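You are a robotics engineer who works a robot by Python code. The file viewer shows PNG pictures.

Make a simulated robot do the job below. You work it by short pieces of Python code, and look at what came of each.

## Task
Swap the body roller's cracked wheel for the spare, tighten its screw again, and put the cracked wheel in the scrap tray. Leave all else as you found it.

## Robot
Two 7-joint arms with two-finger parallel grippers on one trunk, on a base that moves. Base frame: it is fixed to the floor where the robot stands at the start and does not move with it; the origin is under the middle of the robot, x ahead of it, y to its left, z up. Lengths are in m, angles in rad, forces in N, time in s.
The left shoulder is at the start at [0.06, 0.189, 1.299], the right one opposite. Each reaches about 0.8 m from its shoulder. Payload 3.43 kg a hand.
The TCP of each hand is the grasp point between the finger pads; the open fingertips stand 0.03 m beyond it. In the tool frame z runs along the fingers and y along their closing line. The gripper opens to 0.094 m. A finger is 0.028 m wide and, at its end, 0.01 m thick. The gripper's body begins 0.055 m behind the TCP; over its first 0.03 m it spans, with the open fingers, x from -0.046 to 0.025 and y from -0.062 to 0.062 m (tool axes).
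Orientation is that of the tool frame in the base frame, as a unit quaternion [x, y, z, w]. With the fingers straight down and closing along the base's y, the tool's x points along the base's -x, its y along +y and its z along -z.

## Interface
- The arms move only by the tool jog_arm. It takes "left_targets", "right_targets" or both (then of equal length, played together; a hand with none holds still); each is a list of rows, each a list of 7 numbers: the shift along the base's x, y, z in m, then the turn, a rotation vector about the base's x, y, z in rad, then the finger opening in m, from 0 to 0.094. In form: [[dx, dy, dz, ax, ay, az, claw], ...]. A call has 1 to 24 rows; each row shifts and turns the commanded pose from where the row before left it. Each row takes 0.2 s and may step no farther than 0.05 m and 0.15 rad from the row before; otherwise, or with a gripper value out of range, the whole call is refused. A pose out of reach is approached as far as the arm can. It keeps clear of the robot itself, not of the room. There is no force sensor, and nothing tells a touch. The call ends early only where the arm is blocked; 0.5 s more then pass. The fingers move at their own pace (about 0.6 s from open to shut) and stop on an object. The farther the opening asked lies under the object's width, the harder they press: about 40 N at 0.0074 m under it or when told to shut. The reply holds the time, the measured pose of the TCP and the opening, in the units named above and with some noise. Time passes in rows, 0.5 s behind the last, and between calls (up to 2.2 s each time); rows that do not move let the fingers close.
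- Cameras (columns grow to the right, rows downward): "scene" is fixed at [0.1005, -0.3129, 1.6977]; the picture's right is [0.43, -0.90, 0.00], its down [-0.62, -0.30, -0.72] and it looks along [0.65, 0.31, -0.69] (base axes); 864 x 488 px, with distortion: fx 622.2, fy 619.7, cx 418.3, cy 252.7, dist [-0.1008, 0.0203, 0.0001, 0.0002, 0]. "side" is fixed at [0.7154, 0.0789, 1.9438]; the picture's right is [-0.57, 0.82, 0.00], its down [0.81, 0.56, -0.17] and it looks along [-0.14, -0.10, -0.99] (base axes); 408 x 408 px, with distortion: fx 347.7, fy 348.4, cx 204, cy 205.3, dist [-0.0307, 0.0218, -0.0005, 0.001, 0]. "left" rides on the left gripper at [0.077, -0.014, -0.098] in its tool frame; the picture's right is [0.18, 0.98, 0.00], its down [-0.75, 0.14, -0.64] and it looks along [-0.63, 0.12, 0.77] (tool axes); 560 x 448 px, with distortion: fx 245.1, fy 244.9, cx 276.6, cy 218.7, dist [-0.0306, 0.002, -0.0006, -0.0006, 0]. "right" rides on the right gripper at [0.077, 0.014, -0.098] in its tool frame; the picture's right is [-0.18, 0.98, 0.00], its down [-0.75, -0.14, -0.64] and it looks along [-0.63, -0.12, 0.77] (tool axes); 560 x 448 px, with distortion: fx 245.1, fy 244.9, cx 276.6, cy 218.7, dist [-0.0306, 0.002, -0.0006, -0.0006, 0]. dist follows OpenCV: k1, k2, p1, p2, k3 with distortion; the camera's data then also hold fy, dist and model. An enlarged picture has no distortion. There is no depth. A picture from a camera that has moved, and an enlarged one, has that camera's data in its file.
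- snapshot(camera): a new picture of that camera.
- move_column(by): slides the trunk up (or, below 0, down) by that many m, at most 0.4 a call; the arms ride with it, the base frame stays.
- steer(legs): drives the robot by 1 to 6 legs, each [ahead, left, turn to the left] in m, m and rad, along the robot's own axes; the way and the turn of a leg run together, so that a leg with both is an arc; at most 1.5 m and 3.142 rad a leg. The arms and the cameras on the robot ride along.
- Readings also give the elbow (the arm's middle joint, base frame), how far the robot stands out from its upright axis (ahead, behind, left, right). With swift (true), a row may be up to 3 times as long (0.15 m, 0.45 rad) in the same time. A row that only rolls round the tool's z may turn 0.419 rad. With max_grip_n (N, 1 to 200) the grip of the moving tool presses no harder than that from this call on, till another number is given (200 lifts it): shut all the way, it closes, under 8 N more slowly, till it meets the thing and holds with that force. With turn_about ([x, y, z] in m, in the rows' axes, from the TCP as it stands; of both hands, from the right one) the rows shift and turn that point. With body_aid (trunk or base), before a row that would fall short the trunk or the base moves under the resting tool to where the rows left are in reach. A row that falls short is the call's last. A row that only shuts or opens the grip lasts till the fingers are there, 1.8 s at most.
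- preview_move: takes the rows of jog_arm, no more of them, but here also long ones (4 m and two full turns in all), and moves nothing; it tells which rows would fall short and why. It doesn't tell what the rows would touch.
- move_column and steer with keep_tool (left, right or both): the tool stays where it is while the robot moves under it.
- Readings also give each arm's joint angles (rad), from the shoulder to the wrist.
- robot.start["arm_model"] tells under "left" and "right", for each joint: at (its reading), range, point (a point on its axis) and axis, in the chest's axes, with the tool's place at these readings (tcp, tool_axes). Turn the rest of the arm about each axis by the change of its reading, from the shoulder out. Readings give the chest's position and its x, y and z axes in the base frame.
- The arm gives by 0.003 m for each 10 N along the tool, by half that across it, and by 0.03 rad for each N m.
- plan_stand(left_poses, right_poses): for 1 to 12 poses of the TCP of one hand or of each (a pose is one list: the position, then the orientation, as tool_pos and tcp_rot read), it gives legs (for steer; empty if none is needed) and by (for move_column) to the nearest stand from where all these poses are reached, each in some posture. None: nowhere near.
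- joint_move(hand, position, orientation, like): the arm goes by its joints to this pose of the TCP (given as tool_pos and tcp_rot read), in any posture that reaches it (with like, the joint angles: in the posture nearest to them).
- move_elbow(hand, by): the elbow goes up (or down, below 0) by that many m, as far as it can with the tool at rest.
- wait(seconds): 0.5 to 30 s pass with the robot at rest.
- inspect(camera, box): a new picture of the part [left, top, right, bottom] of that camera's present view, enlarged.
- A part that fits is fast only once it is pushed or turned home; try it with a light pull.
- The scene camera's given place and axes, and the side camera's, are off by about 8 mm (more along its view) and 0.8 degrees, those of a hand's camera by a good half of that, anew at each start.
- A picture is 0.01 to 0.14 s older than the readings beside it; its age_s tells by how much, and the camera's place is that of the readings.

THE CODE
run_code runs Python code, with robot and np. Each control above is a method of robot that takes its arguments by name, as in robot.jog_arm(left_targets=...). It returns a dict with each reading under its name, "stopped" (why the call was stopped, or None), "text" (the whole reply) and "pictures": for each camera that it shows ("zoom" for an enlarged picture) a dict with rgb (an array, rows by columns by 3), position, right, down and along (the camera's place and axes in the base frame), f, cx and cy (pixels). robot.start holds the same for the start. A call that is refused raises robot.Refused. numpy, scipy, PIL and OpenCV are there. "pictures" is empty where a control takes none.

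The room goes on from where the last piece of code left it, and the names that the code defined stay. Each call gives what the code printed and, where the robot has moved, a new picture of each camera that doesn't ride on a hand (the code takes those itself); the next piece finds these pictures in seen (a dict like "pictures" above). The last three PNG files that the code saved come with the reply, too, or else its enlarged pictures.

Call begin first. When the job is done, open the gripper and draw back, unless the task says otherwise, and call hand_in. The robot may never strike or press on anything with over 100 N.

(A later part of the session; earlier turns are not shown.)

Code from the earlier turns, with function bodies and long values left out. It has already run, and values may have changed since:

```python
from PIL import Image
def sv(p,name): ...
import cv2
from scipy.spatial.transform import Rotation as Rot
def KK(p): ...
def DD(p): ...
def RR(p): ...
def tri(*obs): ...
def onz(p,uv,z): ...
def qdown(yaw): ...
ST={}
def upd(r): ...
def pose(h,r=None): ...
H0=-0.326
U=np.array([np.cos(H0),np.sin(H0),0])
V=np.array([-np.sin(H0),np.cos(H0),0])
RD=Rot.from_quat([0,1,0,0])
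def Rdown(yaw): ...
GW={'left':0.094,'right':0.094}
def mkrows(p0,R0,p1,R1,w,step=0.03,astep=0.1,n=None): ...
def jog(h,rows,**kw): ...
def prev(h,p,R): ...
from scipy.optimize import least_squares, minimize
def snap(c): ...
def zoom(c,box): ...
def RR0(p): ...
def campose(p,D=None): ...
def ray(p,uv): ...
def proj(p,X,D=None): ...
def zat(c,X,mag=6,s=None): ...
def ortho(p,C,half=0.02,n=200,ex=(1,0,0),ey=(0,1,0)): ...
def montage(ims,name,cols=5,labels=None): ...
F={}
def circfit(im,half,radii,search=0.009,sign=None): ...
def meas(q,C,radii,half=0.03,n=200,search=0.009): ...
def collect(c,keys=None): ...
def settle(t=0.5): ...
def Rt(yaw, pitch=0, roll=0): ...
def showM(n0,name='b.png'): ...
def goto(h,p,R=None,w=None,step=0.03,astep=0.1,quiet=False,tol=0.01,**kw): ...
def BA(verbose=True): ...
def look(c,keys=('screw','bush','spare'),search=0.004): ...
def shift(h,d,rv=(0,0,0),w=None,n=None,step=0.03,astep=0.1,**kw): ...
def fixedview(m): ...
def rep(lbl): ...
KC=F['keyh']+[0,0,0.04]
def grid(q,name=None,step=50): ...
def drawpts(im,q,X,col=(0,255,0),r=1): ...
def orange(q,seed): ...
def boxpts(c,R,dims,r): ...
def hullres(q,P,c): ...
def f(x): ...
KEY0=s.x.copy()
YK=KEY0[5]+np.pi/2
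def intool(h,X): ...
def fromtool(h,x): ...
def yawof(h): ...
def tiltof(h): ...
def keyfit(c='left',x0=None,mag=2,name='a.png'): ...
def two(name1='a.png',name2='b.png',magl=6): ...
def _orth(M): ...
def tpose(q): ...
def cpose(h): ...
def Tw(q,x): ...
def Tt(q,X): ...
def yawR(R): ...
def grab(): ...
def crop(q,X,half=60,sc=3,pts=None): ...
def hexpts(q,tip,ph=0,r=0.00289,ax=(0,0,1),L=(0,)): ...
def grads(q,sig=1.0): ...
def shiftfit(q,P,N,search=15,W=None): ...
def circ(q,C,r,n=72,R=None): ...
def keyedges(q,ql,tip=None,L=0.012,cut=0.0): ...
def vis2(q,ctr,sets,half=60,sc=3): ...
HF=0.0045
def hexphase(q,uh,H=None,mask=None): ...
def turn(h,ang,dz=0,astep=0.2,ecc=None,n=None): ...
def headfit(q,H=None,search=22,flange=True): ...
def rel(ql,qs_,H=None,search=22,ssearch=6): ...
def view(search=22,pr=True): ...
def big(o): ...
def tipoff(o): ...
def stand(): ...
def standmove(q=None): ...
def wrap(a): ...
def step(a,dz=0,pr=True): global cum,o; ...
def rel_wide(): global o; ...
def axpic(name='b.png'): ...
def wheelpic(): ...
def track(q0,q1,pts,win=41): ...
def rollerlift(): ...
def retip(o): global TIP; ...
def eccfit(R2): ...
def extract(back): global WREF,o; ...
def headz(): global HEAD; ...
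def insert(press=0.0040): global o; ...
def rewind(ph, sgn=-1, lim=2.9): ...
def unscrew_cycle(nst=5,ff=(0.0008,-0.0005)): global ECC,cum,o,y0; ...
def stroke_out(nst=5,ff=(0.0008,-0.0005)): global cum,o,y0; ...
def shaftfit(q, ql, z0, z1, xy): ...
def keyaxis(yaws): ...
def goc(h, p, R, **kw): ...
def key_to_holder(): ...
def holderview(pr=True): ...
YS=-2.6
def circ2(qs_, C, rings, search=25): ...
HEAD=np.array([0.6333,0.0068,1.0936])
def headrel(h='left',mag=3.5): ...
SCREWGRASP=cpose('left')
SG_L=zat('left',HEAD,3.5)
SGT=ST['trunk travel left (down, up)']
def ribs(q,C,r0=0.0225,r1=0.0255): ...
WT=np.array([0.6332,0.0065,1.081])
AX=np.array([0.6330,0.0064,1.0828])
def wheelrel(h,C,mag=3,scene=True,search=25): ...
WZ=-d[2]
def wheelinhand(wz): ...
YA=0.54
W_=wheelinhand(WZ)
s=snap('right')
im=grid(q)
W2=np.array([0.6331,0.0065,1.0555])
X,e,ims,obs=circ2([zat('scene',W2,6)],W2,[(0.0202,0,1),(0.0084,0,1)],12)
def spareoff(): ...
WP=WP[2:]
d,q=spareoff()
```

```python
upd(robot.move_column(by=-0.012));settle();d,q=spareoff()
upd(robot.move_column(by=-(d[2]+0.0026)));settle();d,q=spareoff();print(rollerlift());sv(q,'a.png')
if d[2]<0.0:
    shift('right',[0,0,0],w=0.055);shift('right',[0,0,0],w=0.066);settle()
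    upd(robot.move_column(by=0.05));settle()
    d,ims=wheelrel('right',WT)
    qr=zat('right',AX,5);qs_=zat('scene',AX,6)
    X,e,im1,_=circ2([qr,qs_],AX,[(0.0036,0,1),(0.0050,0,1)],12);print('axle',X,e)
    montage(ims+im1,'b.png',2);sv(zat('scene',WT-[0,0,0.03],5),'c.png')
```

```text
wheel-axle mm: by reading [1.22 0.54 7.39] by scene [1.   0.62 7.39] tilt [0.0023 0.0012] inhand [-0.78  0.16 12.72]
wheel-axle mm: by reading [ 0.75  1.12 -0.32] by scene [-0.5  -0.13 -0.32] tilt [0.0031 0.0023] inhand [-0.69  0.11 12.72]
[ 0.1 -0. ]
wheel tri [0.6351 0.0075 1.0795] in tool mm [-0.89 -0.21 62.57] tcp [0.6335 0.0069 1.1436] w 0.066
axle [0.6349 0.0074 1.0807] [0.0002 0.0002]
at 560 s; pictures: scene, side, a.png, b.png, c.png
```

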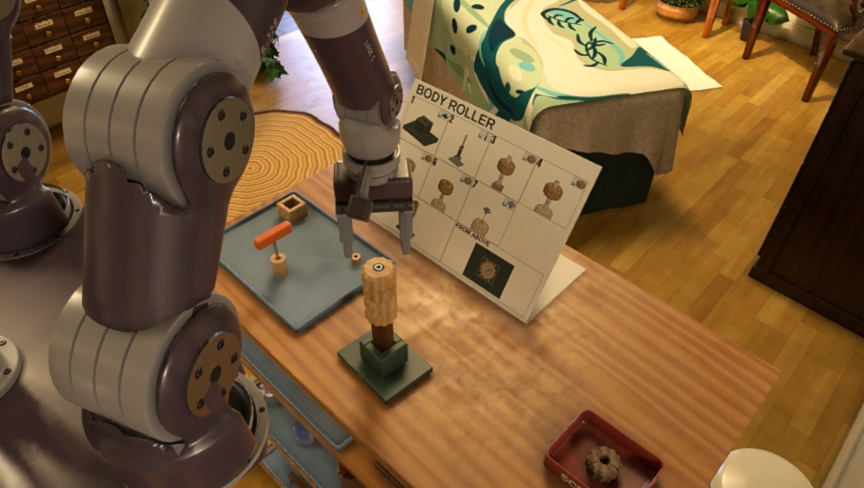

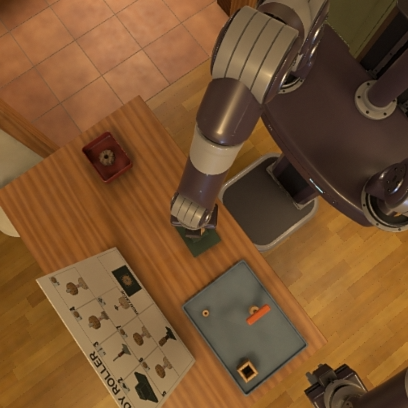

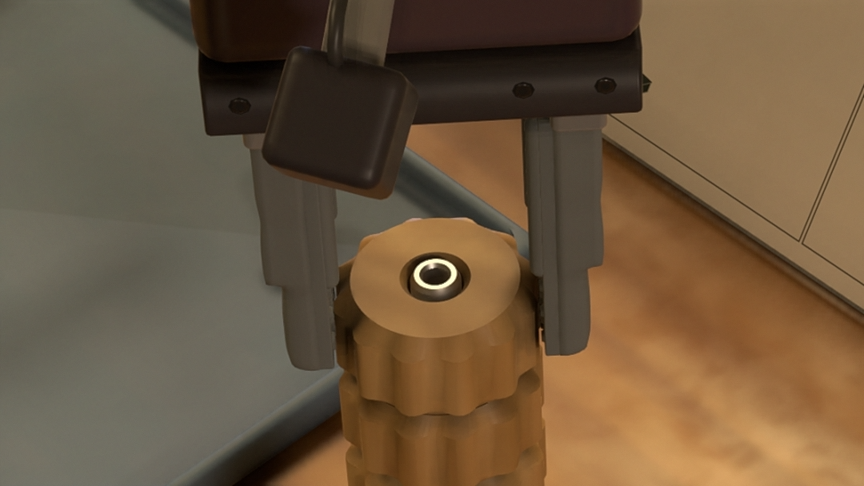

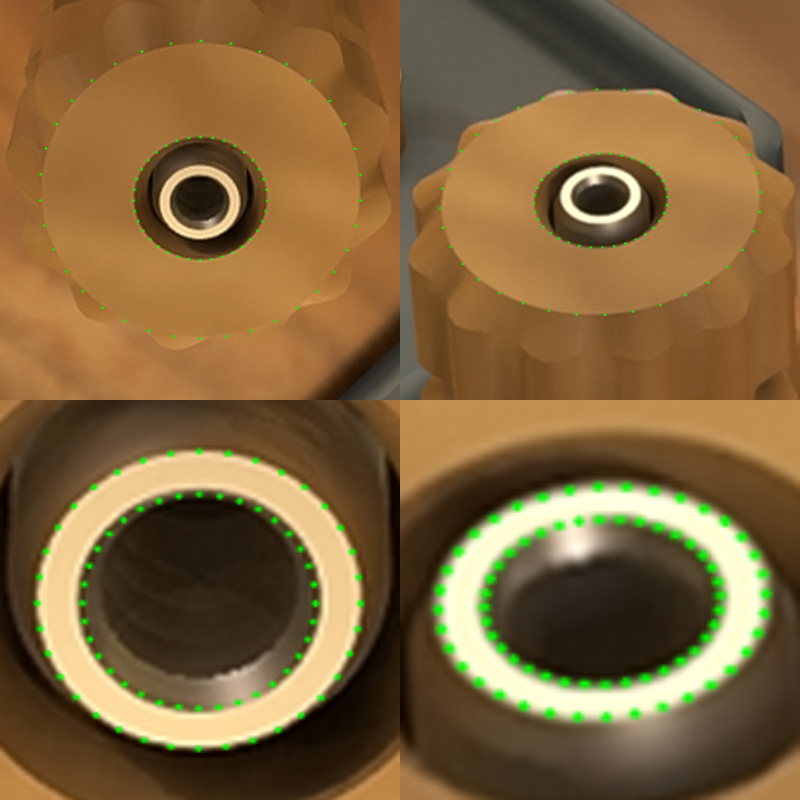

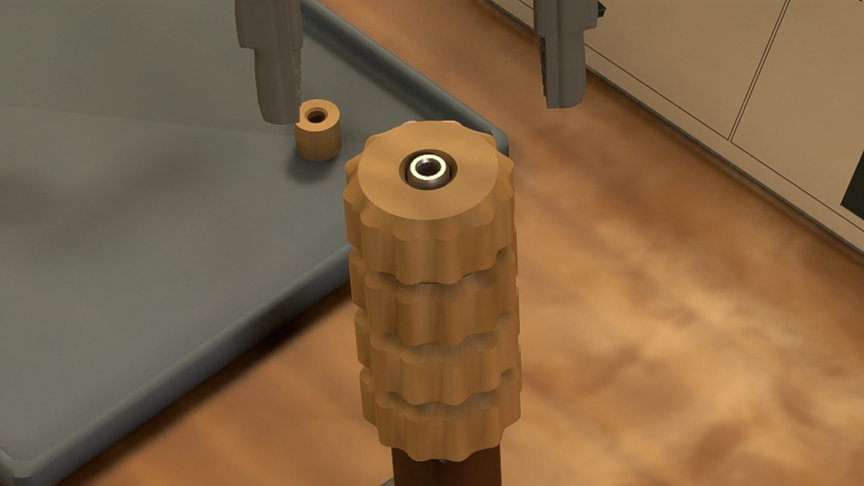

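```python
shift('right',[0,0,0.02])
GW['right']=0.094
goc('right',np.array([0.60,-0.12,1.17]),Rdown(0.0))
goc('right',np.array([0.58,-0.26,1.16]),Rt(H0))
print(ST['trunk travel left (down, up)'],SGT)
goc('left',np.array([0.70,0.20,1.18]),Rdown(YS+0.3),step=0.02)
goc('left',SCREWGRASP[0]+[0.001,0,0.03],SCREWGRASP[1],step=0.02)
s=snap('left');NL=zat('left',Tw(s,Tt(SG_L,HEAD)),3.5)
def screwinhand(q,z=0.0195):
    p,R=tpose(q);C=Tw(q,[0,0,z]);Rr=R*RD.inv()
    P,N=circ(q,C,0.0032,R=Rr);d1,s1=shiftfit(q,P,N,15);P1=P+d1
    C2=Tw(q,[0,0,z+HF]);P,N=circ(q,C2,0.011,R=Rr);d2,s2=shiftfit(q,P,N,15);P2=P+d2
    def back(u,zz):
        a,d=ray(q,u);a=Tt(q,a);d=R.inv().apply(d);return a+d*(zz-a[2])/d[2]
    A=back(proj(q,C)+d1,z);B=back(proj(q,C2)+d2,z+HF)
    print('head',np.round(A*1e3,2),'flange',np.round(B*1e3,2),'tilt',np.round((B-A)[:2]/HF,3))
    return A,B,vis2(q,proj(q,C2)+d2,[(P1[::2],(0,255,0)),(P2[::2],(255,0,0))],80,3)
a0=screwinhand(SG_L);a1=screwinhand(NL)
montage([a0[2],a1[2]],'a.png',2);sv(zat('scene',HEAD+[0,0,0.01],6),'b.png')
```

```text
right err mm [-1.6 -1.1  0.1] rot [-0.0011  0.0056  0.0034] [-0.063, 0.389, 0.314, 1.915, -0.005, 0.531, -0.264]
right err mm [ 0.8 -0.1  1. ] rot [-0.0042 -0.0077  0.0073] [0.295, 0.513, 0.284, 1.751, 0.002, 0.586, -0.304]
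[-0.919, 0.071] [-0.893, 0.097]
left err mm [-2.5 -2.4 -0.3] rot [-0.0005  0.0006  0.0003] [-0.063, 0.201, 0.574, 1.782, -0.002, 0.581, -1.908]
left err mm [ 2.7  1.6 -0.4] rot [ 0.0064 -0.0013 -0.0017] [-0.572, 0.469, 0.522, 1.517, -0.016, 0.639, -1.691]
head [ 0.33  0.6  19.5 ] flange [ 0.53  0.58 24.  ] tilt [ 0.044 -0.004]
head [ 0.35  0.58 19.5 ] flange [ 0.6   0.55 24.  ] tilt [ 0.055 -0.006]
at 573 s; pictures: scene, side, a.png, b.png
```

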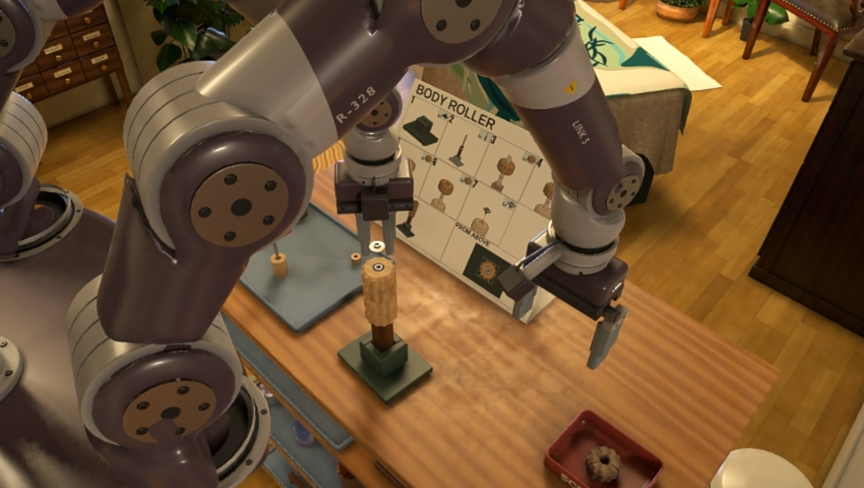

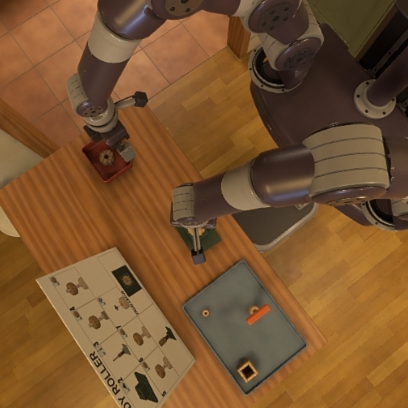

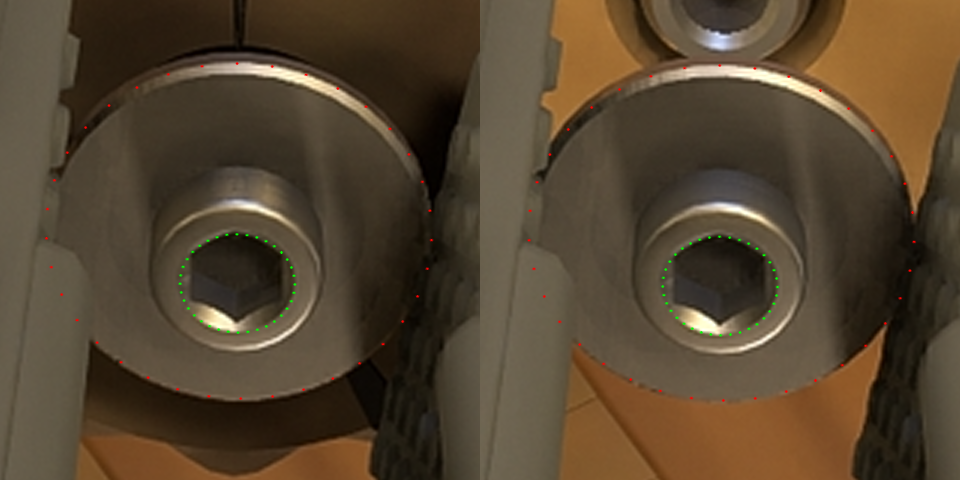

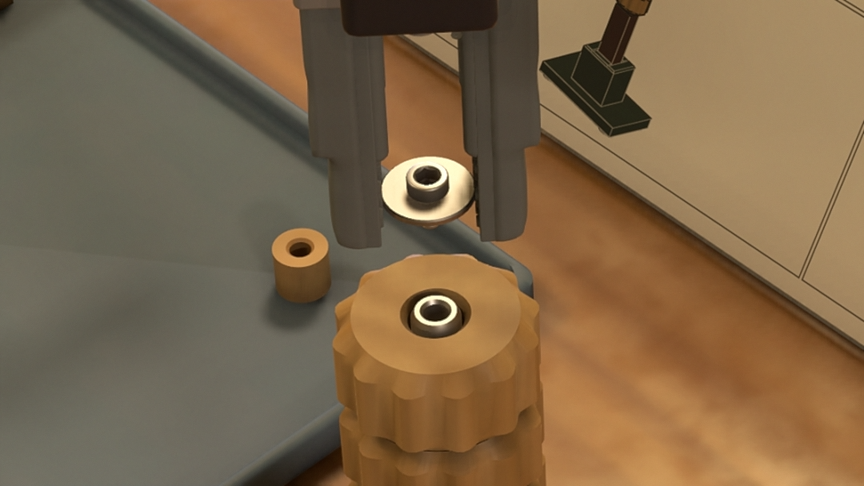

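```python
SH=np.array([0.00035,0.00058,0.0195])
AX=np.array([0.6332,0.0065,1.0826])
def relpts(qq,A,B,uA,uB):
    # true A-B from pixel differences in each picture
    Js=[];bs=[]
    for q,ua,ub in zip(qq,uA,uB):
        J=np.array([(proj(q,A+e*1e-4)-proj(q,A))/1e-4 for e in np.eye(3)]).T
        Jb=np.array([(proj(q,B+e*1e-4)-proj(q,B))/1e-4 for e in np.eye(3)]).T
        Js.append(J);bs.append((ua-proj(q,A))-J@np.linalg.pinv(Jb)@(ub-proj(q,B)))
    J=np.vstack(Js);b=np.concatenate(bs);x=np.linalg.lstsq(J,b,rcond=None)[0];return A+x-B,J@x-b
def screwoff(useaxle=True):
    s=snap('left');Hh=Tw(s,SH);ql=zat('left',(Hh+AX)/2,3,s=s);qs_=zat('scene',AX+[0,0,0.015],6);qq=[ql,qs_]
    _,_,im1,oh=circ2(qq,Hh,[(0.0032,0,1),(0.011,-HF,0.8)],15)
    out={}
    Cw=np.array([AX[0],AX[1],1.081])
    _,_,im3,ow=circ2(qq,Cw,[(0.0202,0,1)],10)
    out['w'],e=relpts(qq,Hh,Cw,[u for q,u in oh],[u for q,u in ow]);out['w'][2]-=0.0016
    if useaxle:
        _,_,im2,oa=circ2(qq,AX,[(0.0036,0,1),(0.0050,0,1)],12)
        out['a'],e2=relpts(qq,Hh,AX,[u for q,u in oh],[u for q,u in oa])
    print('head-axle mm',{k:np.round(v*1e3,2).tolist() for k,v in out.items()},'reading',np.round((Hh-AX)*1e3,2),'scene only',np.round((onz(qs_,oh[1][1],Hh[2])-AX)*1e3,2),'tilt',tpose(s)[1].apply([0,0,1])[:2])
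    return out,im1+im3+(im2 if useaxle else []),qs_
shift('left',[0,0,0],[-0.005,0.001,0]);settle()
out,ims,q=screwoff()
for k in range(4):
    d=out['a']
    if np.linalg.norm(d[:2])<0.0004:break
    shift('left',[-0.9*d[0],-0.9*d[1],0]);settle();out,ims,q=screwoff()
WOFF=out['a']-out['w'];print(WOFF*1e3)
montage(ims,'a.png',2)
```

```text
head-axle mm {'w': [2.13, 1.05, 41.37], 'a': [2.53, 1.27, 41.8]} reading [ 2.38  1.09 41.58] scene only [ 2.54  1.53 41.58] tilt [-0.0005 -0.0011]
head-axle mm {'w': [-0.69, -0.62, 41.18], 'a': [-0.34, -0.37, 41.6]} reading [ 0.23 -0.68 41.89] scene only [-0.78 -0.44 41.89] tilt [-0.0019 -0.0016]
head-axle mm {'w': [-0.63, -0.52, 41.08], 'a': [-0.28, -0.29, 41.51]} reading [ 0.3  -0.7  41.87] scene only [-0.8  -0.38 41.87] tilt [-0.0022 -0.0009]
head-axle mm {'w': [0.2, 0.0, 40.69], 'a': [0.59, 0.27, 41.11]} reading [ 2.39 -0.23 40.89] scene only [ 0.63  0.48 40.89] tilt [-0.0012 -0.0005]
head-axle mm {'w': [-0.76, -0.12, 41.09], 'a': [-0.3, 0.16, 41.42]} reading [ 1.08  0.65 41.07] scene only [-0.17  0.49 41.07] tilt [-0.0025 -0.0003]
[0.4543 0.2756 0.3252]
at 579 s; pictures: scene, side, a.png
```

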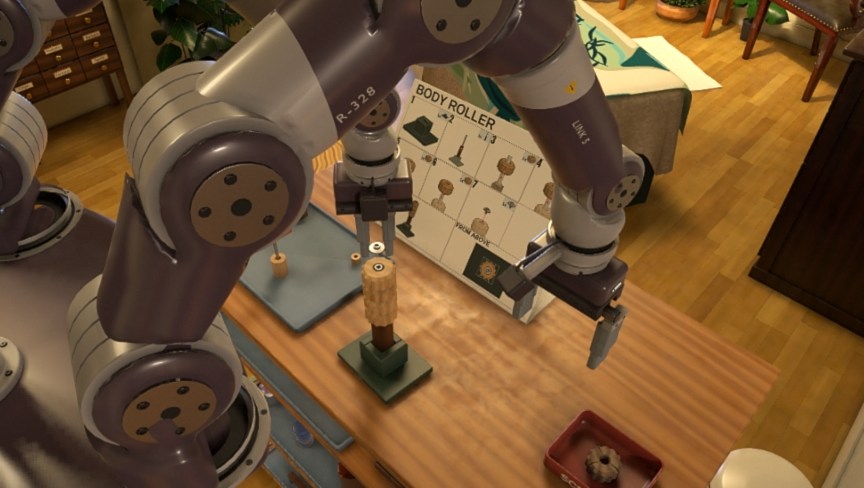

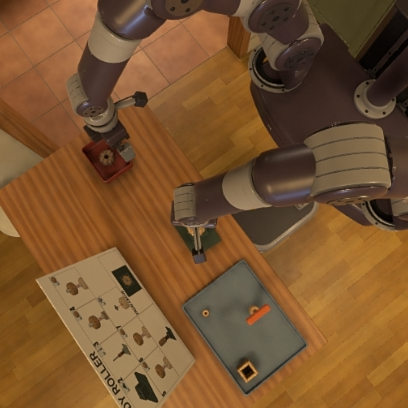

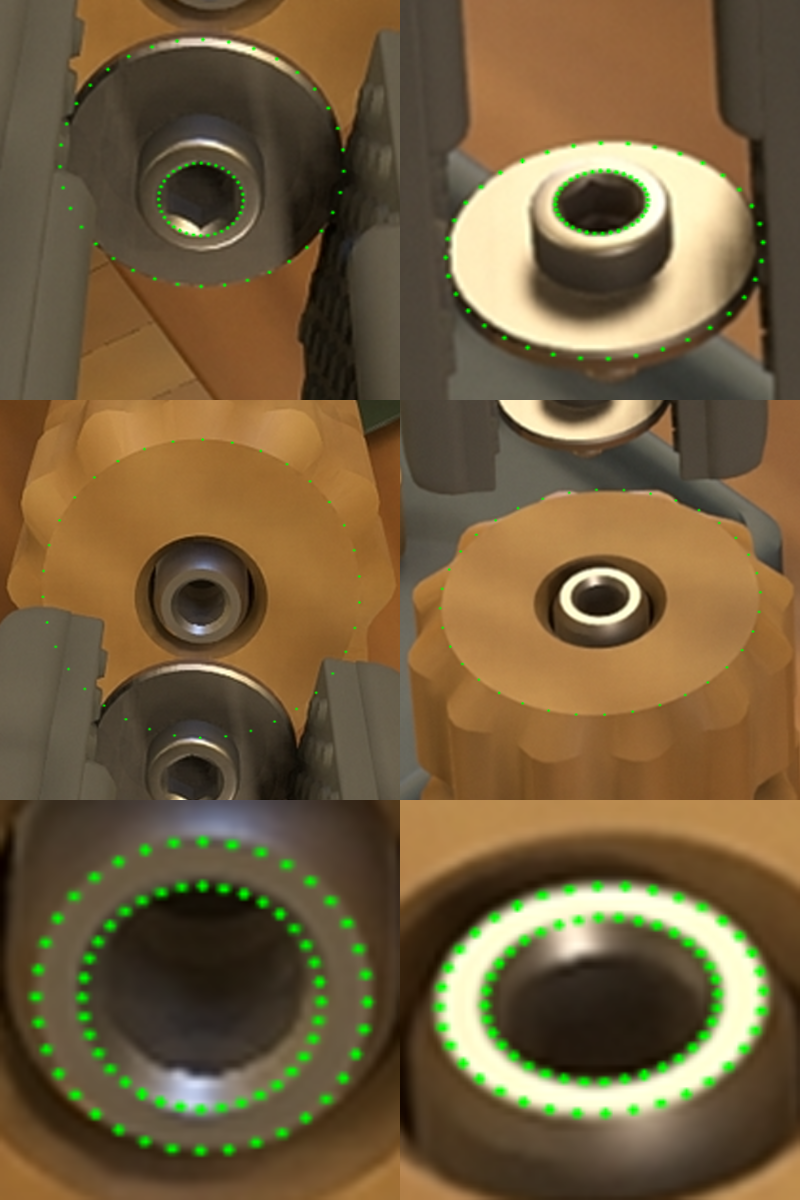

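```python
upd(robot.move_column(by=-(out['a'][2]-0.0185)));settle();out,ims,q=screwoff(False)
tgt=np.array([-0.0002,-0.0001,0])
for k in range(5):
    d=out['w']+WOFF-tgt
    if np.linalg.norm(d[:2])<0.0004:break
    shift('left',[-0.8*d[0],-0.8*d[1],0]);settle();out,ims,q=screwoff(False)
d=out['w']+WOFF;print('now',d*1e3);sv(q,'a.png')
if np.linalg.norm((d-tgt)[:2])<0.0007:
    upd(robot.move_column(by=-0.0045));settle();out,ims,q=screwoff(False);print((out['w']+WOFF)*1e3)
    s=snap('left');a1=screwinhand(zat('left',Tw(s,SH),3.5));sv(q,'b.png');montage(ims+[a1[2]],'c.png',3)
```

```text
head-axle mm {'w': [-0.18, 0.3, 17.97]} reading [-0.06  0.87 19.49] scene only [-0.9   0.08 19.49] tilt [-0.0028  0.0014]
head-axle mm {'w': [-0.67, -1.34, 18.49]} reading [-0.01 -0.5  20.69] scene only [-2.04 -1.84 20.69] tilt [-0.0025  0.001 ]
head-axle mm {'w': [-0.9, 0.31, 18.62]} reading [-0.99  0.16 19.04] scene only [-0.58  0.58 19.04] tilt [-0.0024 -0.    ]
head-axle mm {'w': [-0.45, -0.53, 18.29]} reading [ 0.92 -0.69 18.36] scene only [ 0.2   0.01 18.36] tilt [-0.0019 -0.0009]
now [ 0.0061 -0.2527 18.6126]
head-axle mm {'w': [-0.38, -0.51, 13.09]} reading [ 0.1   0.17 13.54] scene only [ 0.04  0.   13.54] tilt [-0.0027  0.0003]
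[ 0.0772 -0.2387 13.4164]
head [ 0.36  0.6  19.5 ] flange [ 0.57  0.92 24.  ] tilt [0.047 0.073]
at 587 s; pictures: scene, side, a.png, b.png, c.png
```

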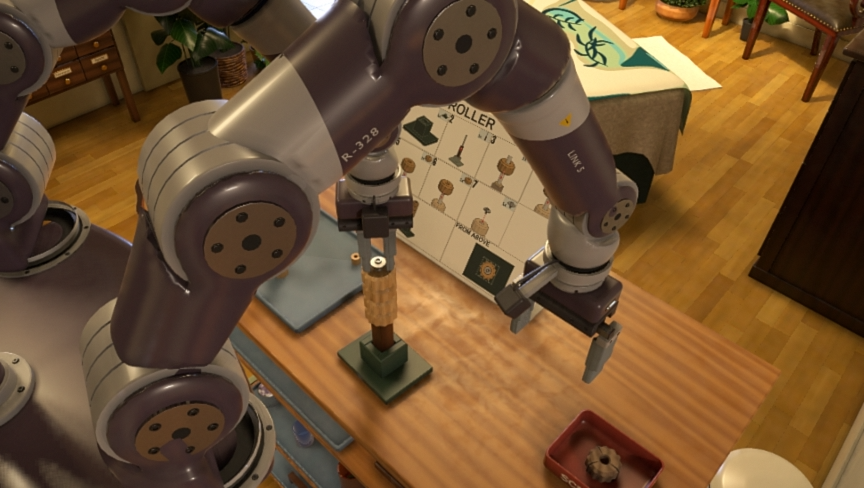

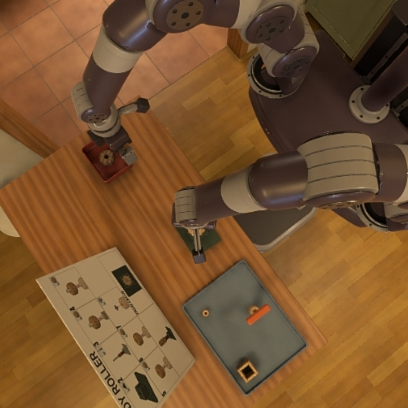

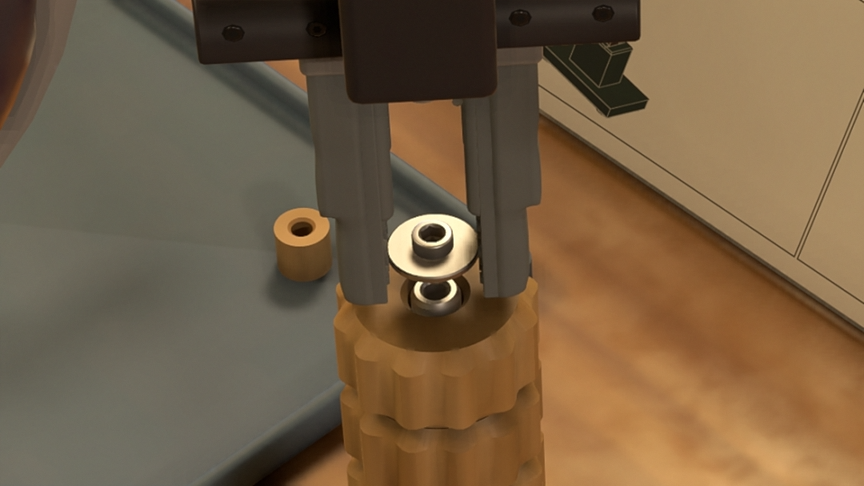

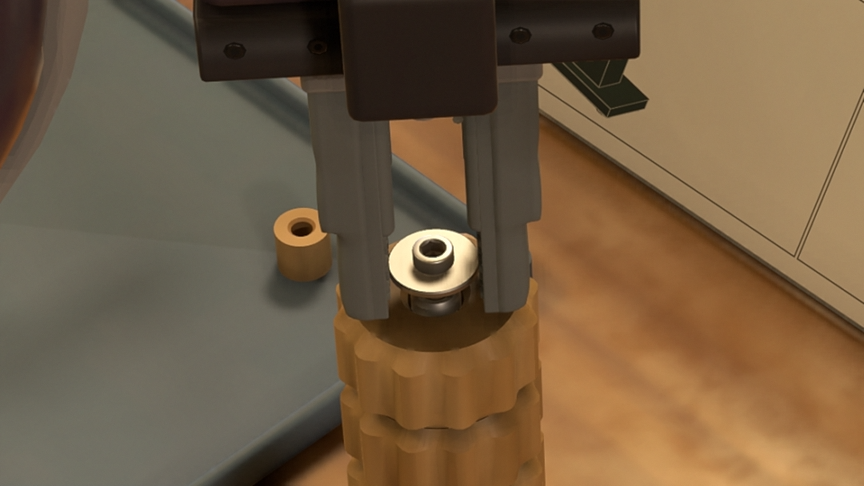

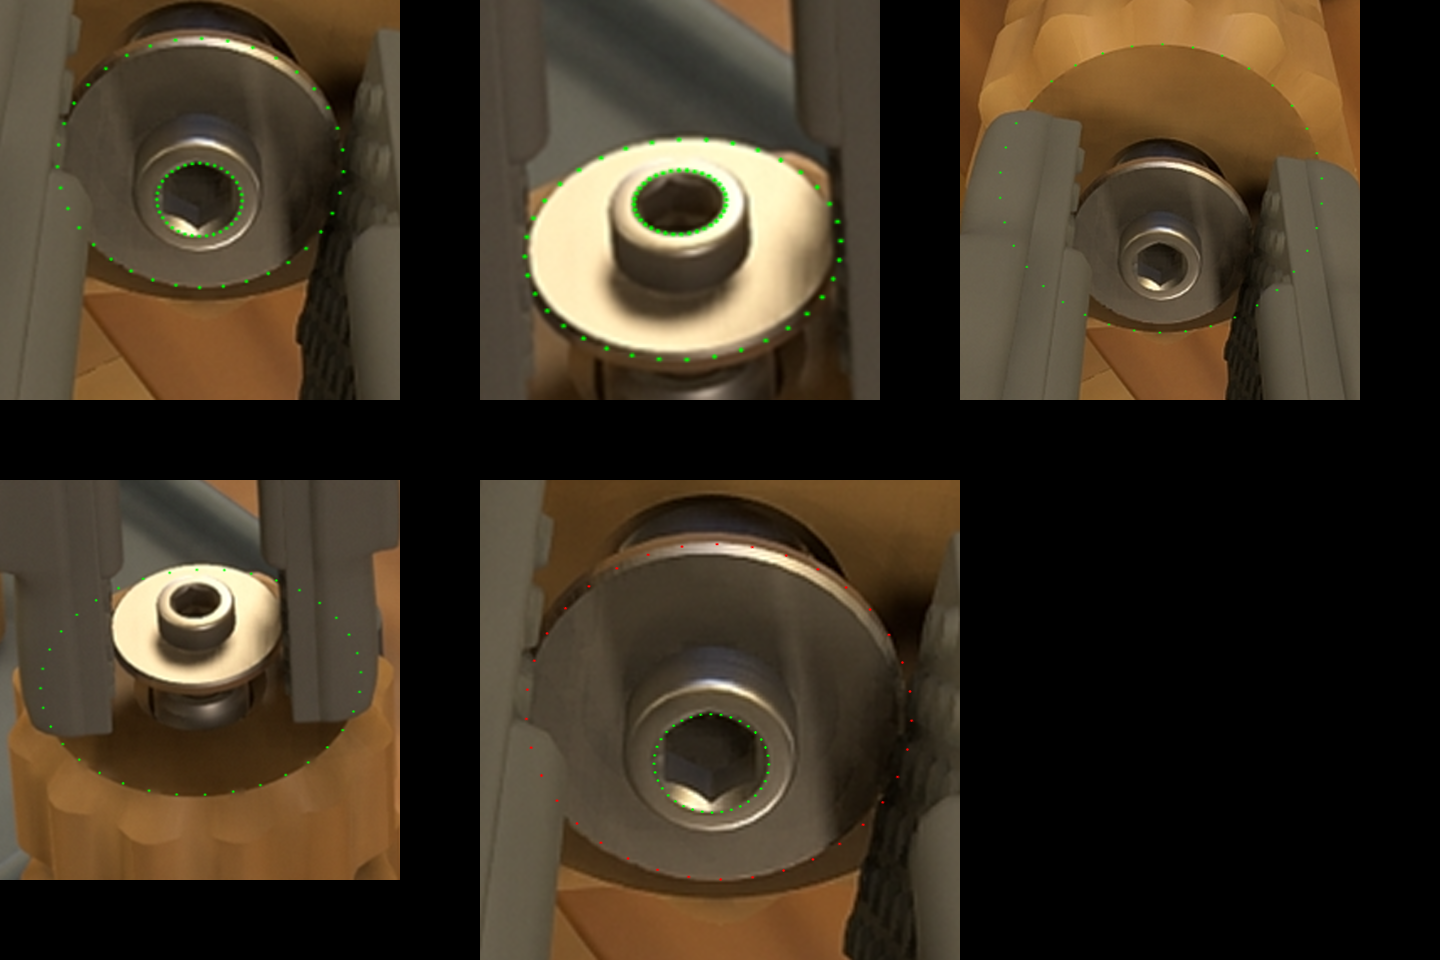

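```python
upd(robot.move_column(by=-0.0027));settle();out,ims,q=screwoff(False);d=out['w']+WOFF;print(d*1e3)
s=snap('left');a1=screwinhand(zat('left',Tw(s,SH),3.5));sv(q,'a.png')
if d[2]<0.012:
    shift('left',[0,0,0],w=0.025);shift('left',[0,0,0],w=0.036);settle()
    upd(robot.move_column(by=0.03));settle()
    HEAD=np.array([0.6332,0.0065,1.0936])
    d,ims,q=headrel();sv(q,'b.png');montage(ims,'c.png',2)
```

```text
head-axle mm {'w': [0.53, -0.94, 11.47]} reading [-0.07 -1.06 12.82] scene only [-1.38 -0.87 12.82] tilt [-0.0026 -0.0033]
[ 0.9853 -0.6693 11.7939]
head [ 0.38  0.61 19.5 ] flange [ 0.58  0.6  24.  ] tilt [ 0.044 -0.004]
head tri [0.6333 0.0068 1.0935] in tool mm [ 0.91  0.58 49.7 ] tcp [0.6323 0.0069 1.1433] w 0.036
at 592 s; pictures: scene, side, a.png, b.png, c.png
```

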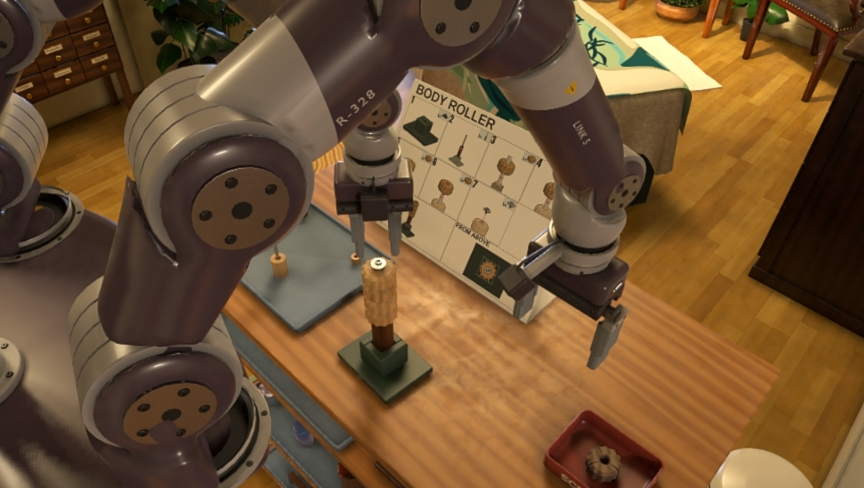

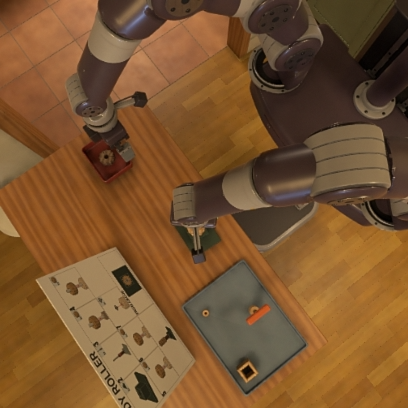

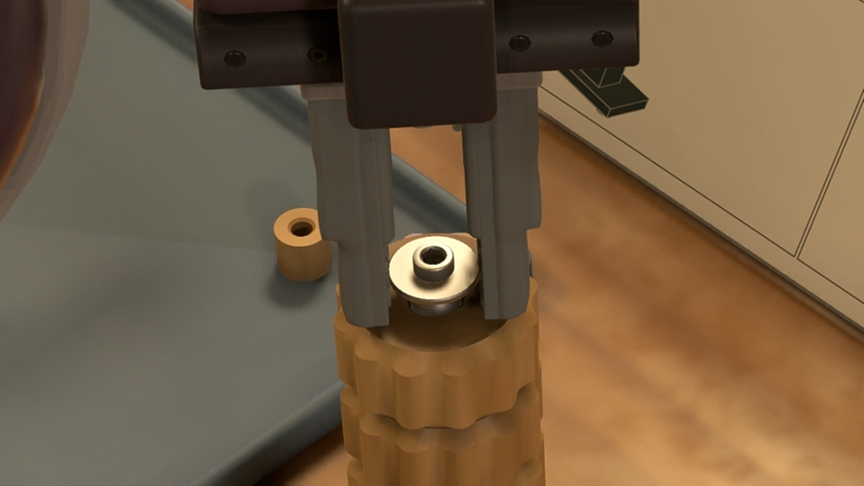

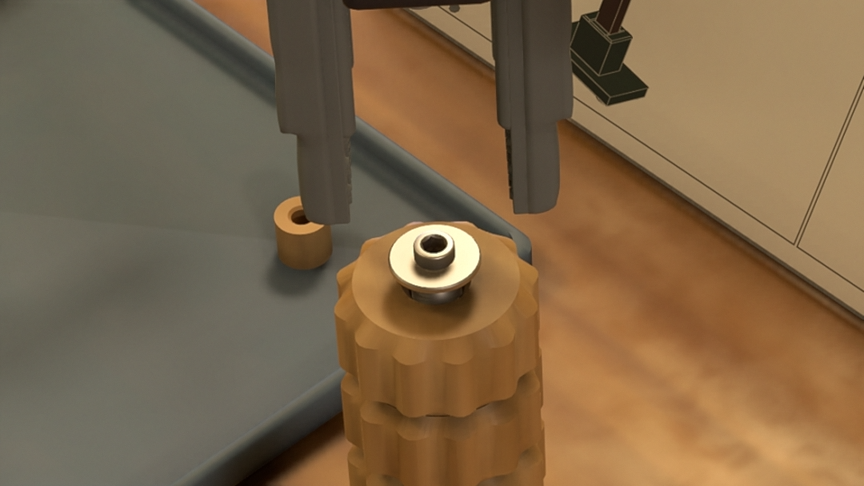

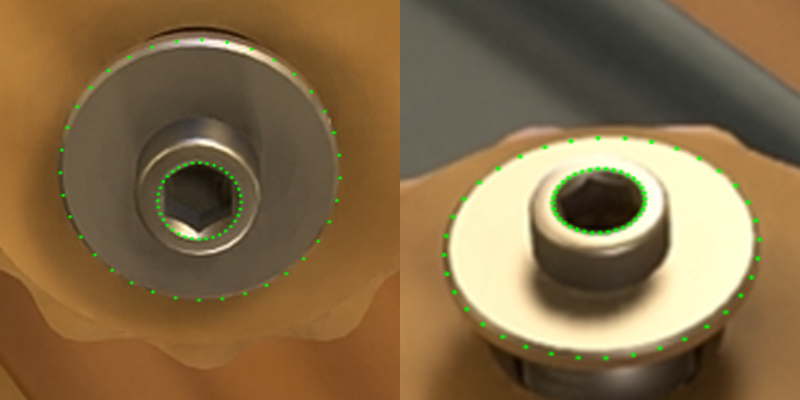

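```python
ph0=hexphase(zat('left',HEAD,6),headfit(zat('left',HEAD,6),HEAD)[0]);print('socket phase',np.degrees(ph0[:2]))
shift('left',[0,0,0.03],w=0.094)
goc('left',np.array([0.68,0.13,1.17]),Rdown(-0.5))
qs=[zat('scene',KC,5),zat('side',KC+[0,0,0.02],6)]
goc('left',np.array([0.72,0.26,1.15]),Rdown(YK))
print(ST['trunk travel left (down, up)'])
goc('left',np.array([KEY0[0],KEY0[1]+0.001,1.075]),Rdown(YK))
upd(robot.move_column(by=-0.045));settle()
qs.append(zat('left',F['keyh']+[0,0,0.06],2))
cs=[orange(q,F['keyh']+[0,0,0.06]) for q in qs]
def f(x):
    P=boxpts(x[:3],Rot.from_euler('xyz',x[3:6]),KEY0[6:9],KEY0[9])
    return np.concatenate([(hullres(q,P,c)+0.5)/q['f']*np.linalg.norm(x[:3]-q['position'])*1e3 for q,c in zip(qs,cs)])
s=least_squares(f,KEY0[:6],x_scale=[.001]*3+[.02]*3,loss='soft_l1',f_scale=0.3);print(s.x,KEY0[:6],np.sqrt((s.fun**2).mean()))
keyfit();sv(qs[0],'b.png')
```

```text
socket phase [41.7634 40.    ]
left err mm [ 0.2 -2.4  5. ] rot [0.0056 0.006  0.0044] [-0.264, 0.257, 0.564, 1.709, -0.002, 0.62, 0.096]
left err mm [-1.6 -0.1 -0.7] rot [ 0.008   0.0012 -0.0034] [0.124, 0.255, 0.62, 1.754, -0.009, 0.513, 1.445]
[-0.919, 0.071]
left err mm [ 0.2 -0.1 -1.2] rot [ 0.0005 -0.0024 -0.0044] [0.201, 0.457, 0.691, 1.637, 0.007, 0.353, 1.354]
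[ 0.7325  0.2809  0.9635  0.1015  0.0019 -0.3376] [ 0.7323  0.2826  0.9541 -0.0042 -0.004  -0.3314] 0.8132920642528092
key [0.7326 0.2853 0.9541] yaw -0.33856210135815906 med res 0.1321249884582912 minus tcp mm [  1.1293   2.3833 -74.6304] dyaw -0.003148478619537043
at 606 s; pictures: scene, side, a.png, b.png
```

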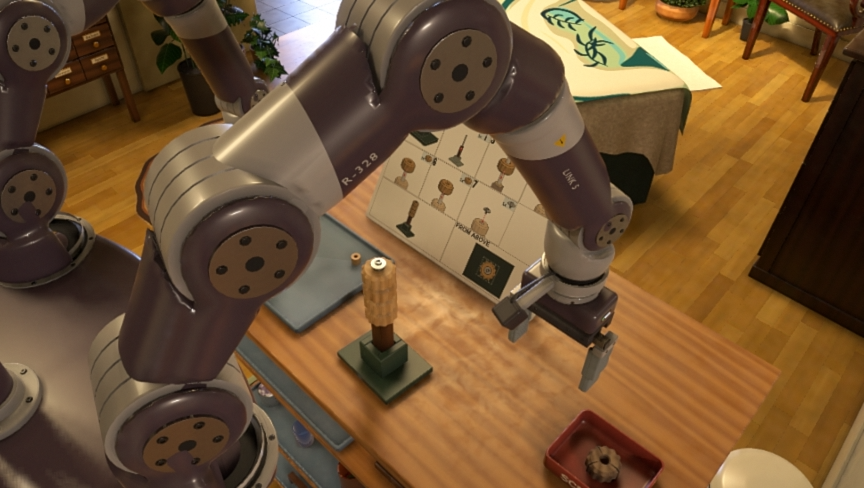

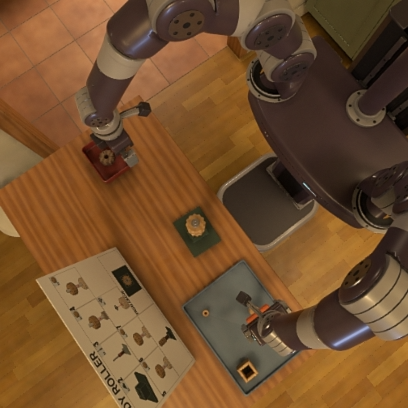

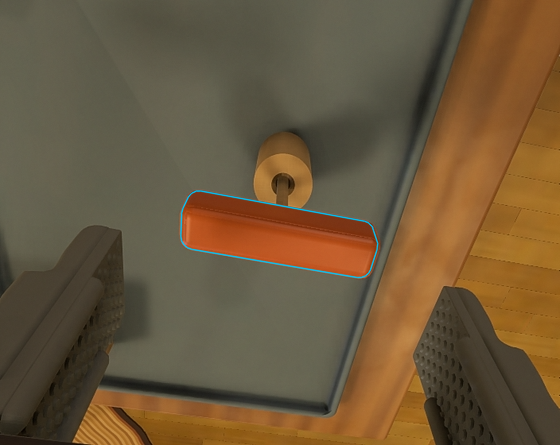

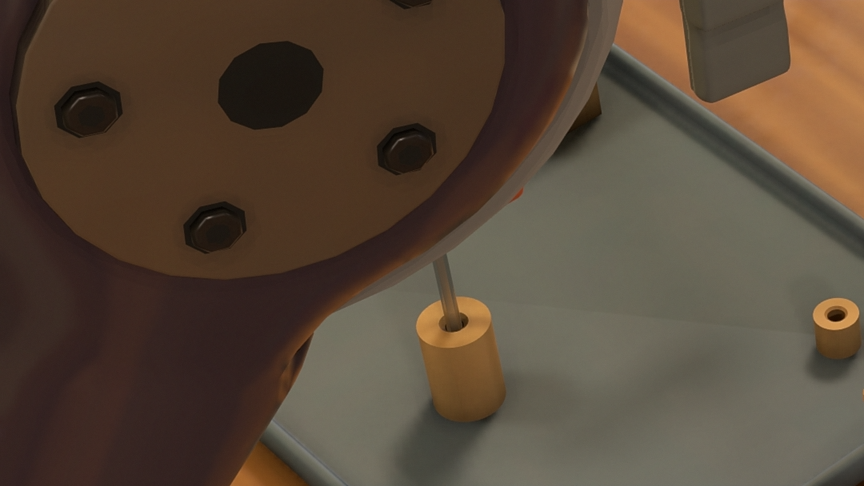

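```python
def holderpos():
    q=zat('left',F['keyh'],5)
    X,e,ims,obs=circ2([q],F['keyh'],[(0.0138,0,1),(0.0055,0,1)],25);return X
Hp=holderpos();X,yk=keyfit();lean=(X-Hp)[:2];print('holder',Hp,'handle-holder',lean*1e3, 'along V',lean@V[:2]*1e3)
tv=np.clip((lean@V[:2])/0.075,-0.03,0.03)
RK=Rot.from_rotvec(-U*tv)*Rdown(yk+np.pi/2)
print(RK.apply([0,0,-1]))
p,R=cpose('left')
shift('left',[X[0]-p[0],X[1]-p[1],0],(RK*R.inv()).as_rotvec());settle()
upd(robot.move_column(by=-0.045));settle();X,yk=keyfit(mag=1.6);p,R=cpose('left');print((X-p)*1e3)
shift('left',[X[0]-p[0],X[1]-p[1],0]);settle()
upd(robot.move_column(by=-(cpose('left')[0][2]-0.954)));settle()
for k in range(4):
    X,yk=keyfit(mag=1.6);s=snap('left');t=Tt(s,X);print('in tool',t*1e3,tpose(s)[1].apply([0,0,-1]))
    if abs(t[0])<0.0004 and abs(t[1])<0.001:break
    dd=tpose(s)[1].apply([t[0],t[1],0]);shift('left',[0.8*dd[0],0.8*dd[1],0]);settle()
```

```text
key [0.7326 0.2853 0.9541] yaw -0.3386093404499936 med res 0.13584312484655559 minus tcp mm [  1.1175   2.3592 -74.6304] dyaw -0.003195717711371504
holder [0.7322 0.2847 0.8973] handle-holder [0.4498 0.5385] along V 0.6542385584516779
[0.0028 0.0083 1.    ]
key [0.732  0.2853 0.9541] yaw -0.3374370417622263 med res 0.12861463425058337 minus tcp mm [ -0.3105   1.6909 -28.6304] dyaw 0.0007701922250604731
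[ -0.4519  -0.0247 -29.7478]
key [0.7328 0.284  0.9541] yaw -0.33975930546886934 med res 0.21872080962761817 minus tcp mm [0.5445 0.3263 0.3696] dyaw -0.0015520714815824288
in tool [-1.3517  0.6752  0.7467] [0.0038 0.012  0.9999]
key [0.7323 0.2857 0.9541] yaw -0.33948610019142916 med res 0.23164192951553708 minus tcp mm [-0.5419  1.0452  0.4696] dyaw -0.0012788662041423038
in tool [-0.1127  0.2482  1.1912] [0.0036 0.0117 0.9999]
at 612 s; pictures: scene, side, a.png
```

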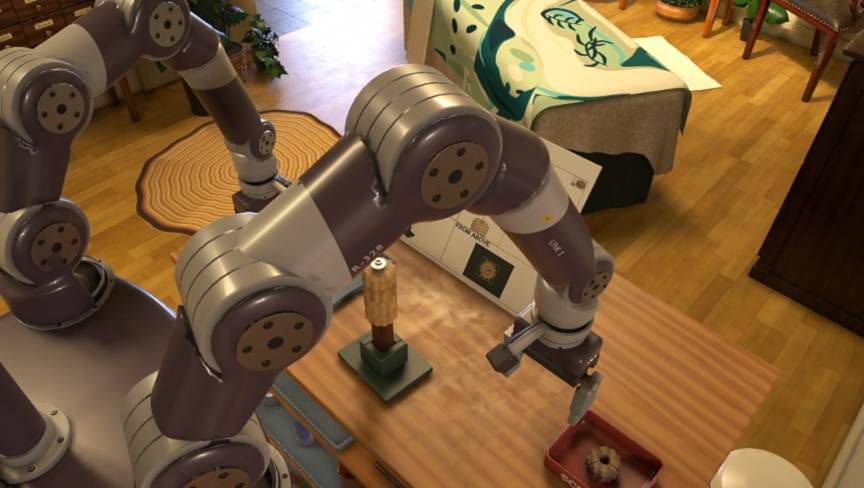

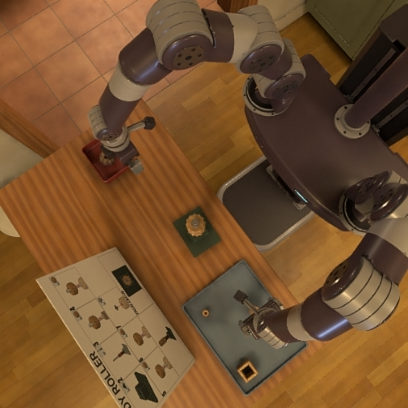

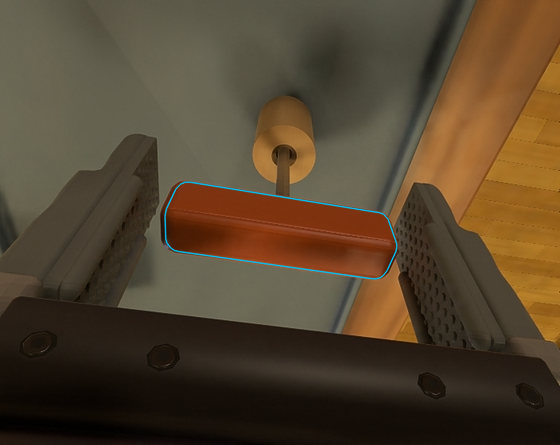

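```python
shift('left',[0,0,0],w=0.082,max_grip_n=200);shift('left',[0,0,0],w=0.074);shift('left',[0,0,0],w=0.05);settle()
print(ST['left_gripper_width'])
upd(robot.move_column(by=0.116));settle();print(ST['trunk travel left (down, up)'],cpose('left')[0])
goc('left',np.array([0.72,0.26,1.22]),Rdown(YK))
goc('left',np.array([HEAD[0],HEAD[1],1.21]),Rdown(YK))
HEAD=np.array([0.6333,0.0068,1.0936])
KAX=np.array([0,0,1.]);TIP=np.array([0.0,0.0,0.0955]);ECC=np.zeros(3)
o=view();montage(o['ims'],'b.png',2);axpic('c.png')
tl=keyaxis([1.2,-0.2,-1.9,-3.35]);print(tl)
```

```text
0.0783
[-0.915, 0.075] [0.7331 0.2863 1.0699]
left err mm [ 0.1 -1.2 -1.1] rot [-0.0022  0.0003 -0.0015] [0.124, 0.133, 0.511, 1.777, 0.003, 0.719, 1.436]
left err mm [0.4 0.2 2.6] rot [ 0.0017 -0.0051  0.0085] [-0.576, 0.339, 0.445, 1.548, -0.003, 0.806, 2.152]
d0 [-1.09 -1.84 23.49] d [-1.07 -1.85 23.34] tipL [-0.375 -1.25 ] head(scene) [ 0.07 -0.33] yaw 1.248 tilt [0.0051 0.0017] z 1.2126 j7 2.152
1.2 [(np.float64(6.75), array([ 2.8 , -3.66])), (np.float64(5.625), array([ 2.69, -3.51]))]
-0.2 [(np.float64(-2.875), array([-3.14, -3.39])), (np.float64(-0.25), array([-3.01, -3.25]))]
-1.91 [(np.float64(-10.0), array([-2.95,  3.54])), (np.float64(-8.375), array([-2.83,  3.4 ]))]
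2.94 [(np.float64(9.875), array([3.09, 3.34])), (np.float64(7.625), array([2.97, 3.2 ]))]
[[ 2.4534 -0.3687  1.0427]
 [ 1.8894 -0.5202  1.2251]]
[-0.0113 -0.003 ]
at 629 s; pictures: scene, side, b.png, c.png, a.png
```

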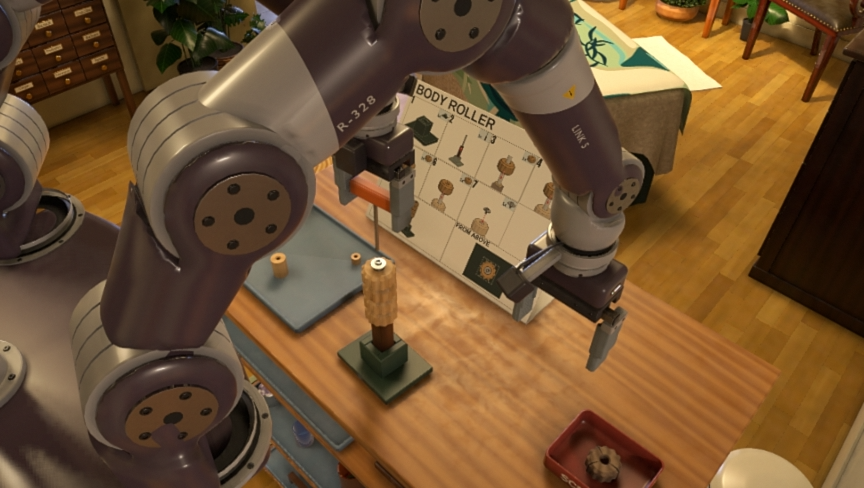

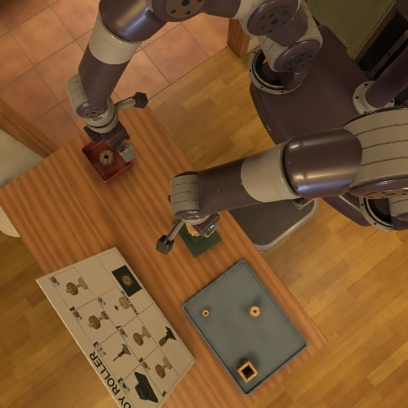

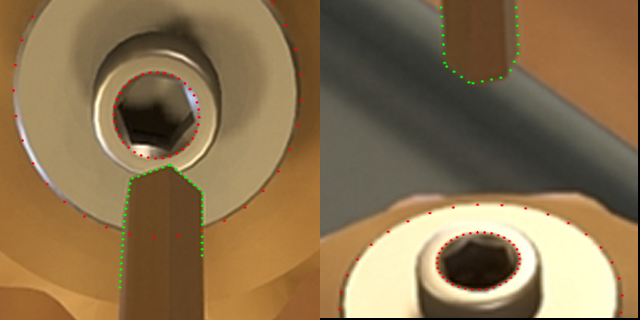

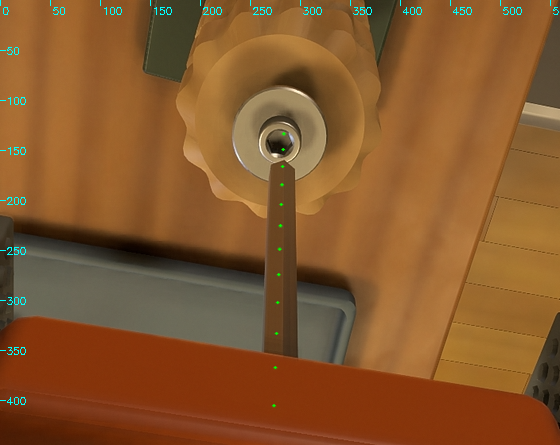

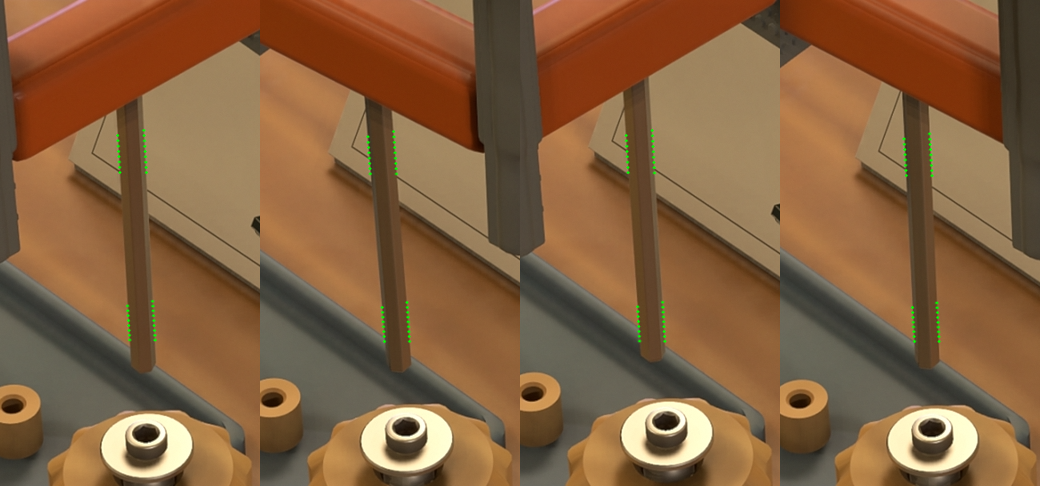

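```python
TIP=np.array([0.0002,-0.00005,0.0955]);KAX=np.array([-0.011,0,1.])
shift('left',[0,0,-0.008],[0.0,0.003,0]);settle()
R2=[]
for i in range(7):
    if i: shift('left',[0,0,0],[0,0,0.86],astep=0.22);settle()
    o=view();R2.append(o)
x=eccfit(R2)
print([np.round(np.degrees(hexphase(o_['ql'],o_['heads'][0])[0]),1) for o_ in R2])
montage([o_['ims'][1] for o_ in R2],'a.png',4);montage([o_['ims'][0] for o_ in R2],'b.png',4)
```

```text
d0 [-0.79 -0.72 14.26] d [-0.74 -0.72 14.38] tipL [-0.125 -1.375] head(scene) [ 0.02 -0.33] yaw 2.9347 tilt [-0.0007  0.0008] z 1.2034 j7 -2.442
d0 [-0.83  1.82 14.72] d [-0.9   1.69 14.37] tipL [ 0.75 -9.  ] head(scene) [ 0.1  -0.31] yaw -2.4937 tilt [-0.0037  0.0032] z 1.2038 j7 -1.593
d0 [-1.78  0.37 14.63] d [-1.86  0.5  14.78] tipL [0.    0.125] head(scene) [ 0.1  -0.31] yaw -1.6345 tilt [-0.0067 -0.0037] z 1.2037 j7 -0.744
d0 [-2.17 -0.35 15.04] d [-2.12 -0.39 14.67] tipL [ 0.25  -0.625] head(scene) [ 0.09 -0.28] yaw -0.7733 tilt [-0.0007 -0.0086] z 1.2041 j7 0.113
d0 [-2.42 -0.47 13.68] d [-2.44 -0.42 13.63] tipL [ 0.125 -1.125] head(scene) [ 0.1  -0.31] yaw 0.0858 tilt [ 0.0026 -0.0007] z 1.2028 j7 0.984
d0 [-2.04 -0.46 14.13] d [-2.11 -0.68 14.63] tipL [ 0.25  -0.625] head(scene) [ 0.1  -0.31] yaw 0.9453 tilt [0.0012 0.0027] z 1.2032 j7 1.848
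d0 [-2.2  -0.11 14.98] d [-2.17 -0.23 15.1 ] tipL [ 0.125 -1.125] head(scene) [ 0.14 -0.29] yaw 1.8078 tilt [-0.0001  0.008 ] z 1.2041 j7 2.712
centre,ecc [-1.7359 -0.0548  0.706  -0.1439] 0.4993339610223018 dz 0.017082365457245428
[np.float64(41.5), np.float64(42.2), np.float64(41.7), np.float64(38.9), np.float64(41.2), np.float64(46.6), np.float64(42.8)]
at 641 s; pictures: scene, side, a.png, b.png
```

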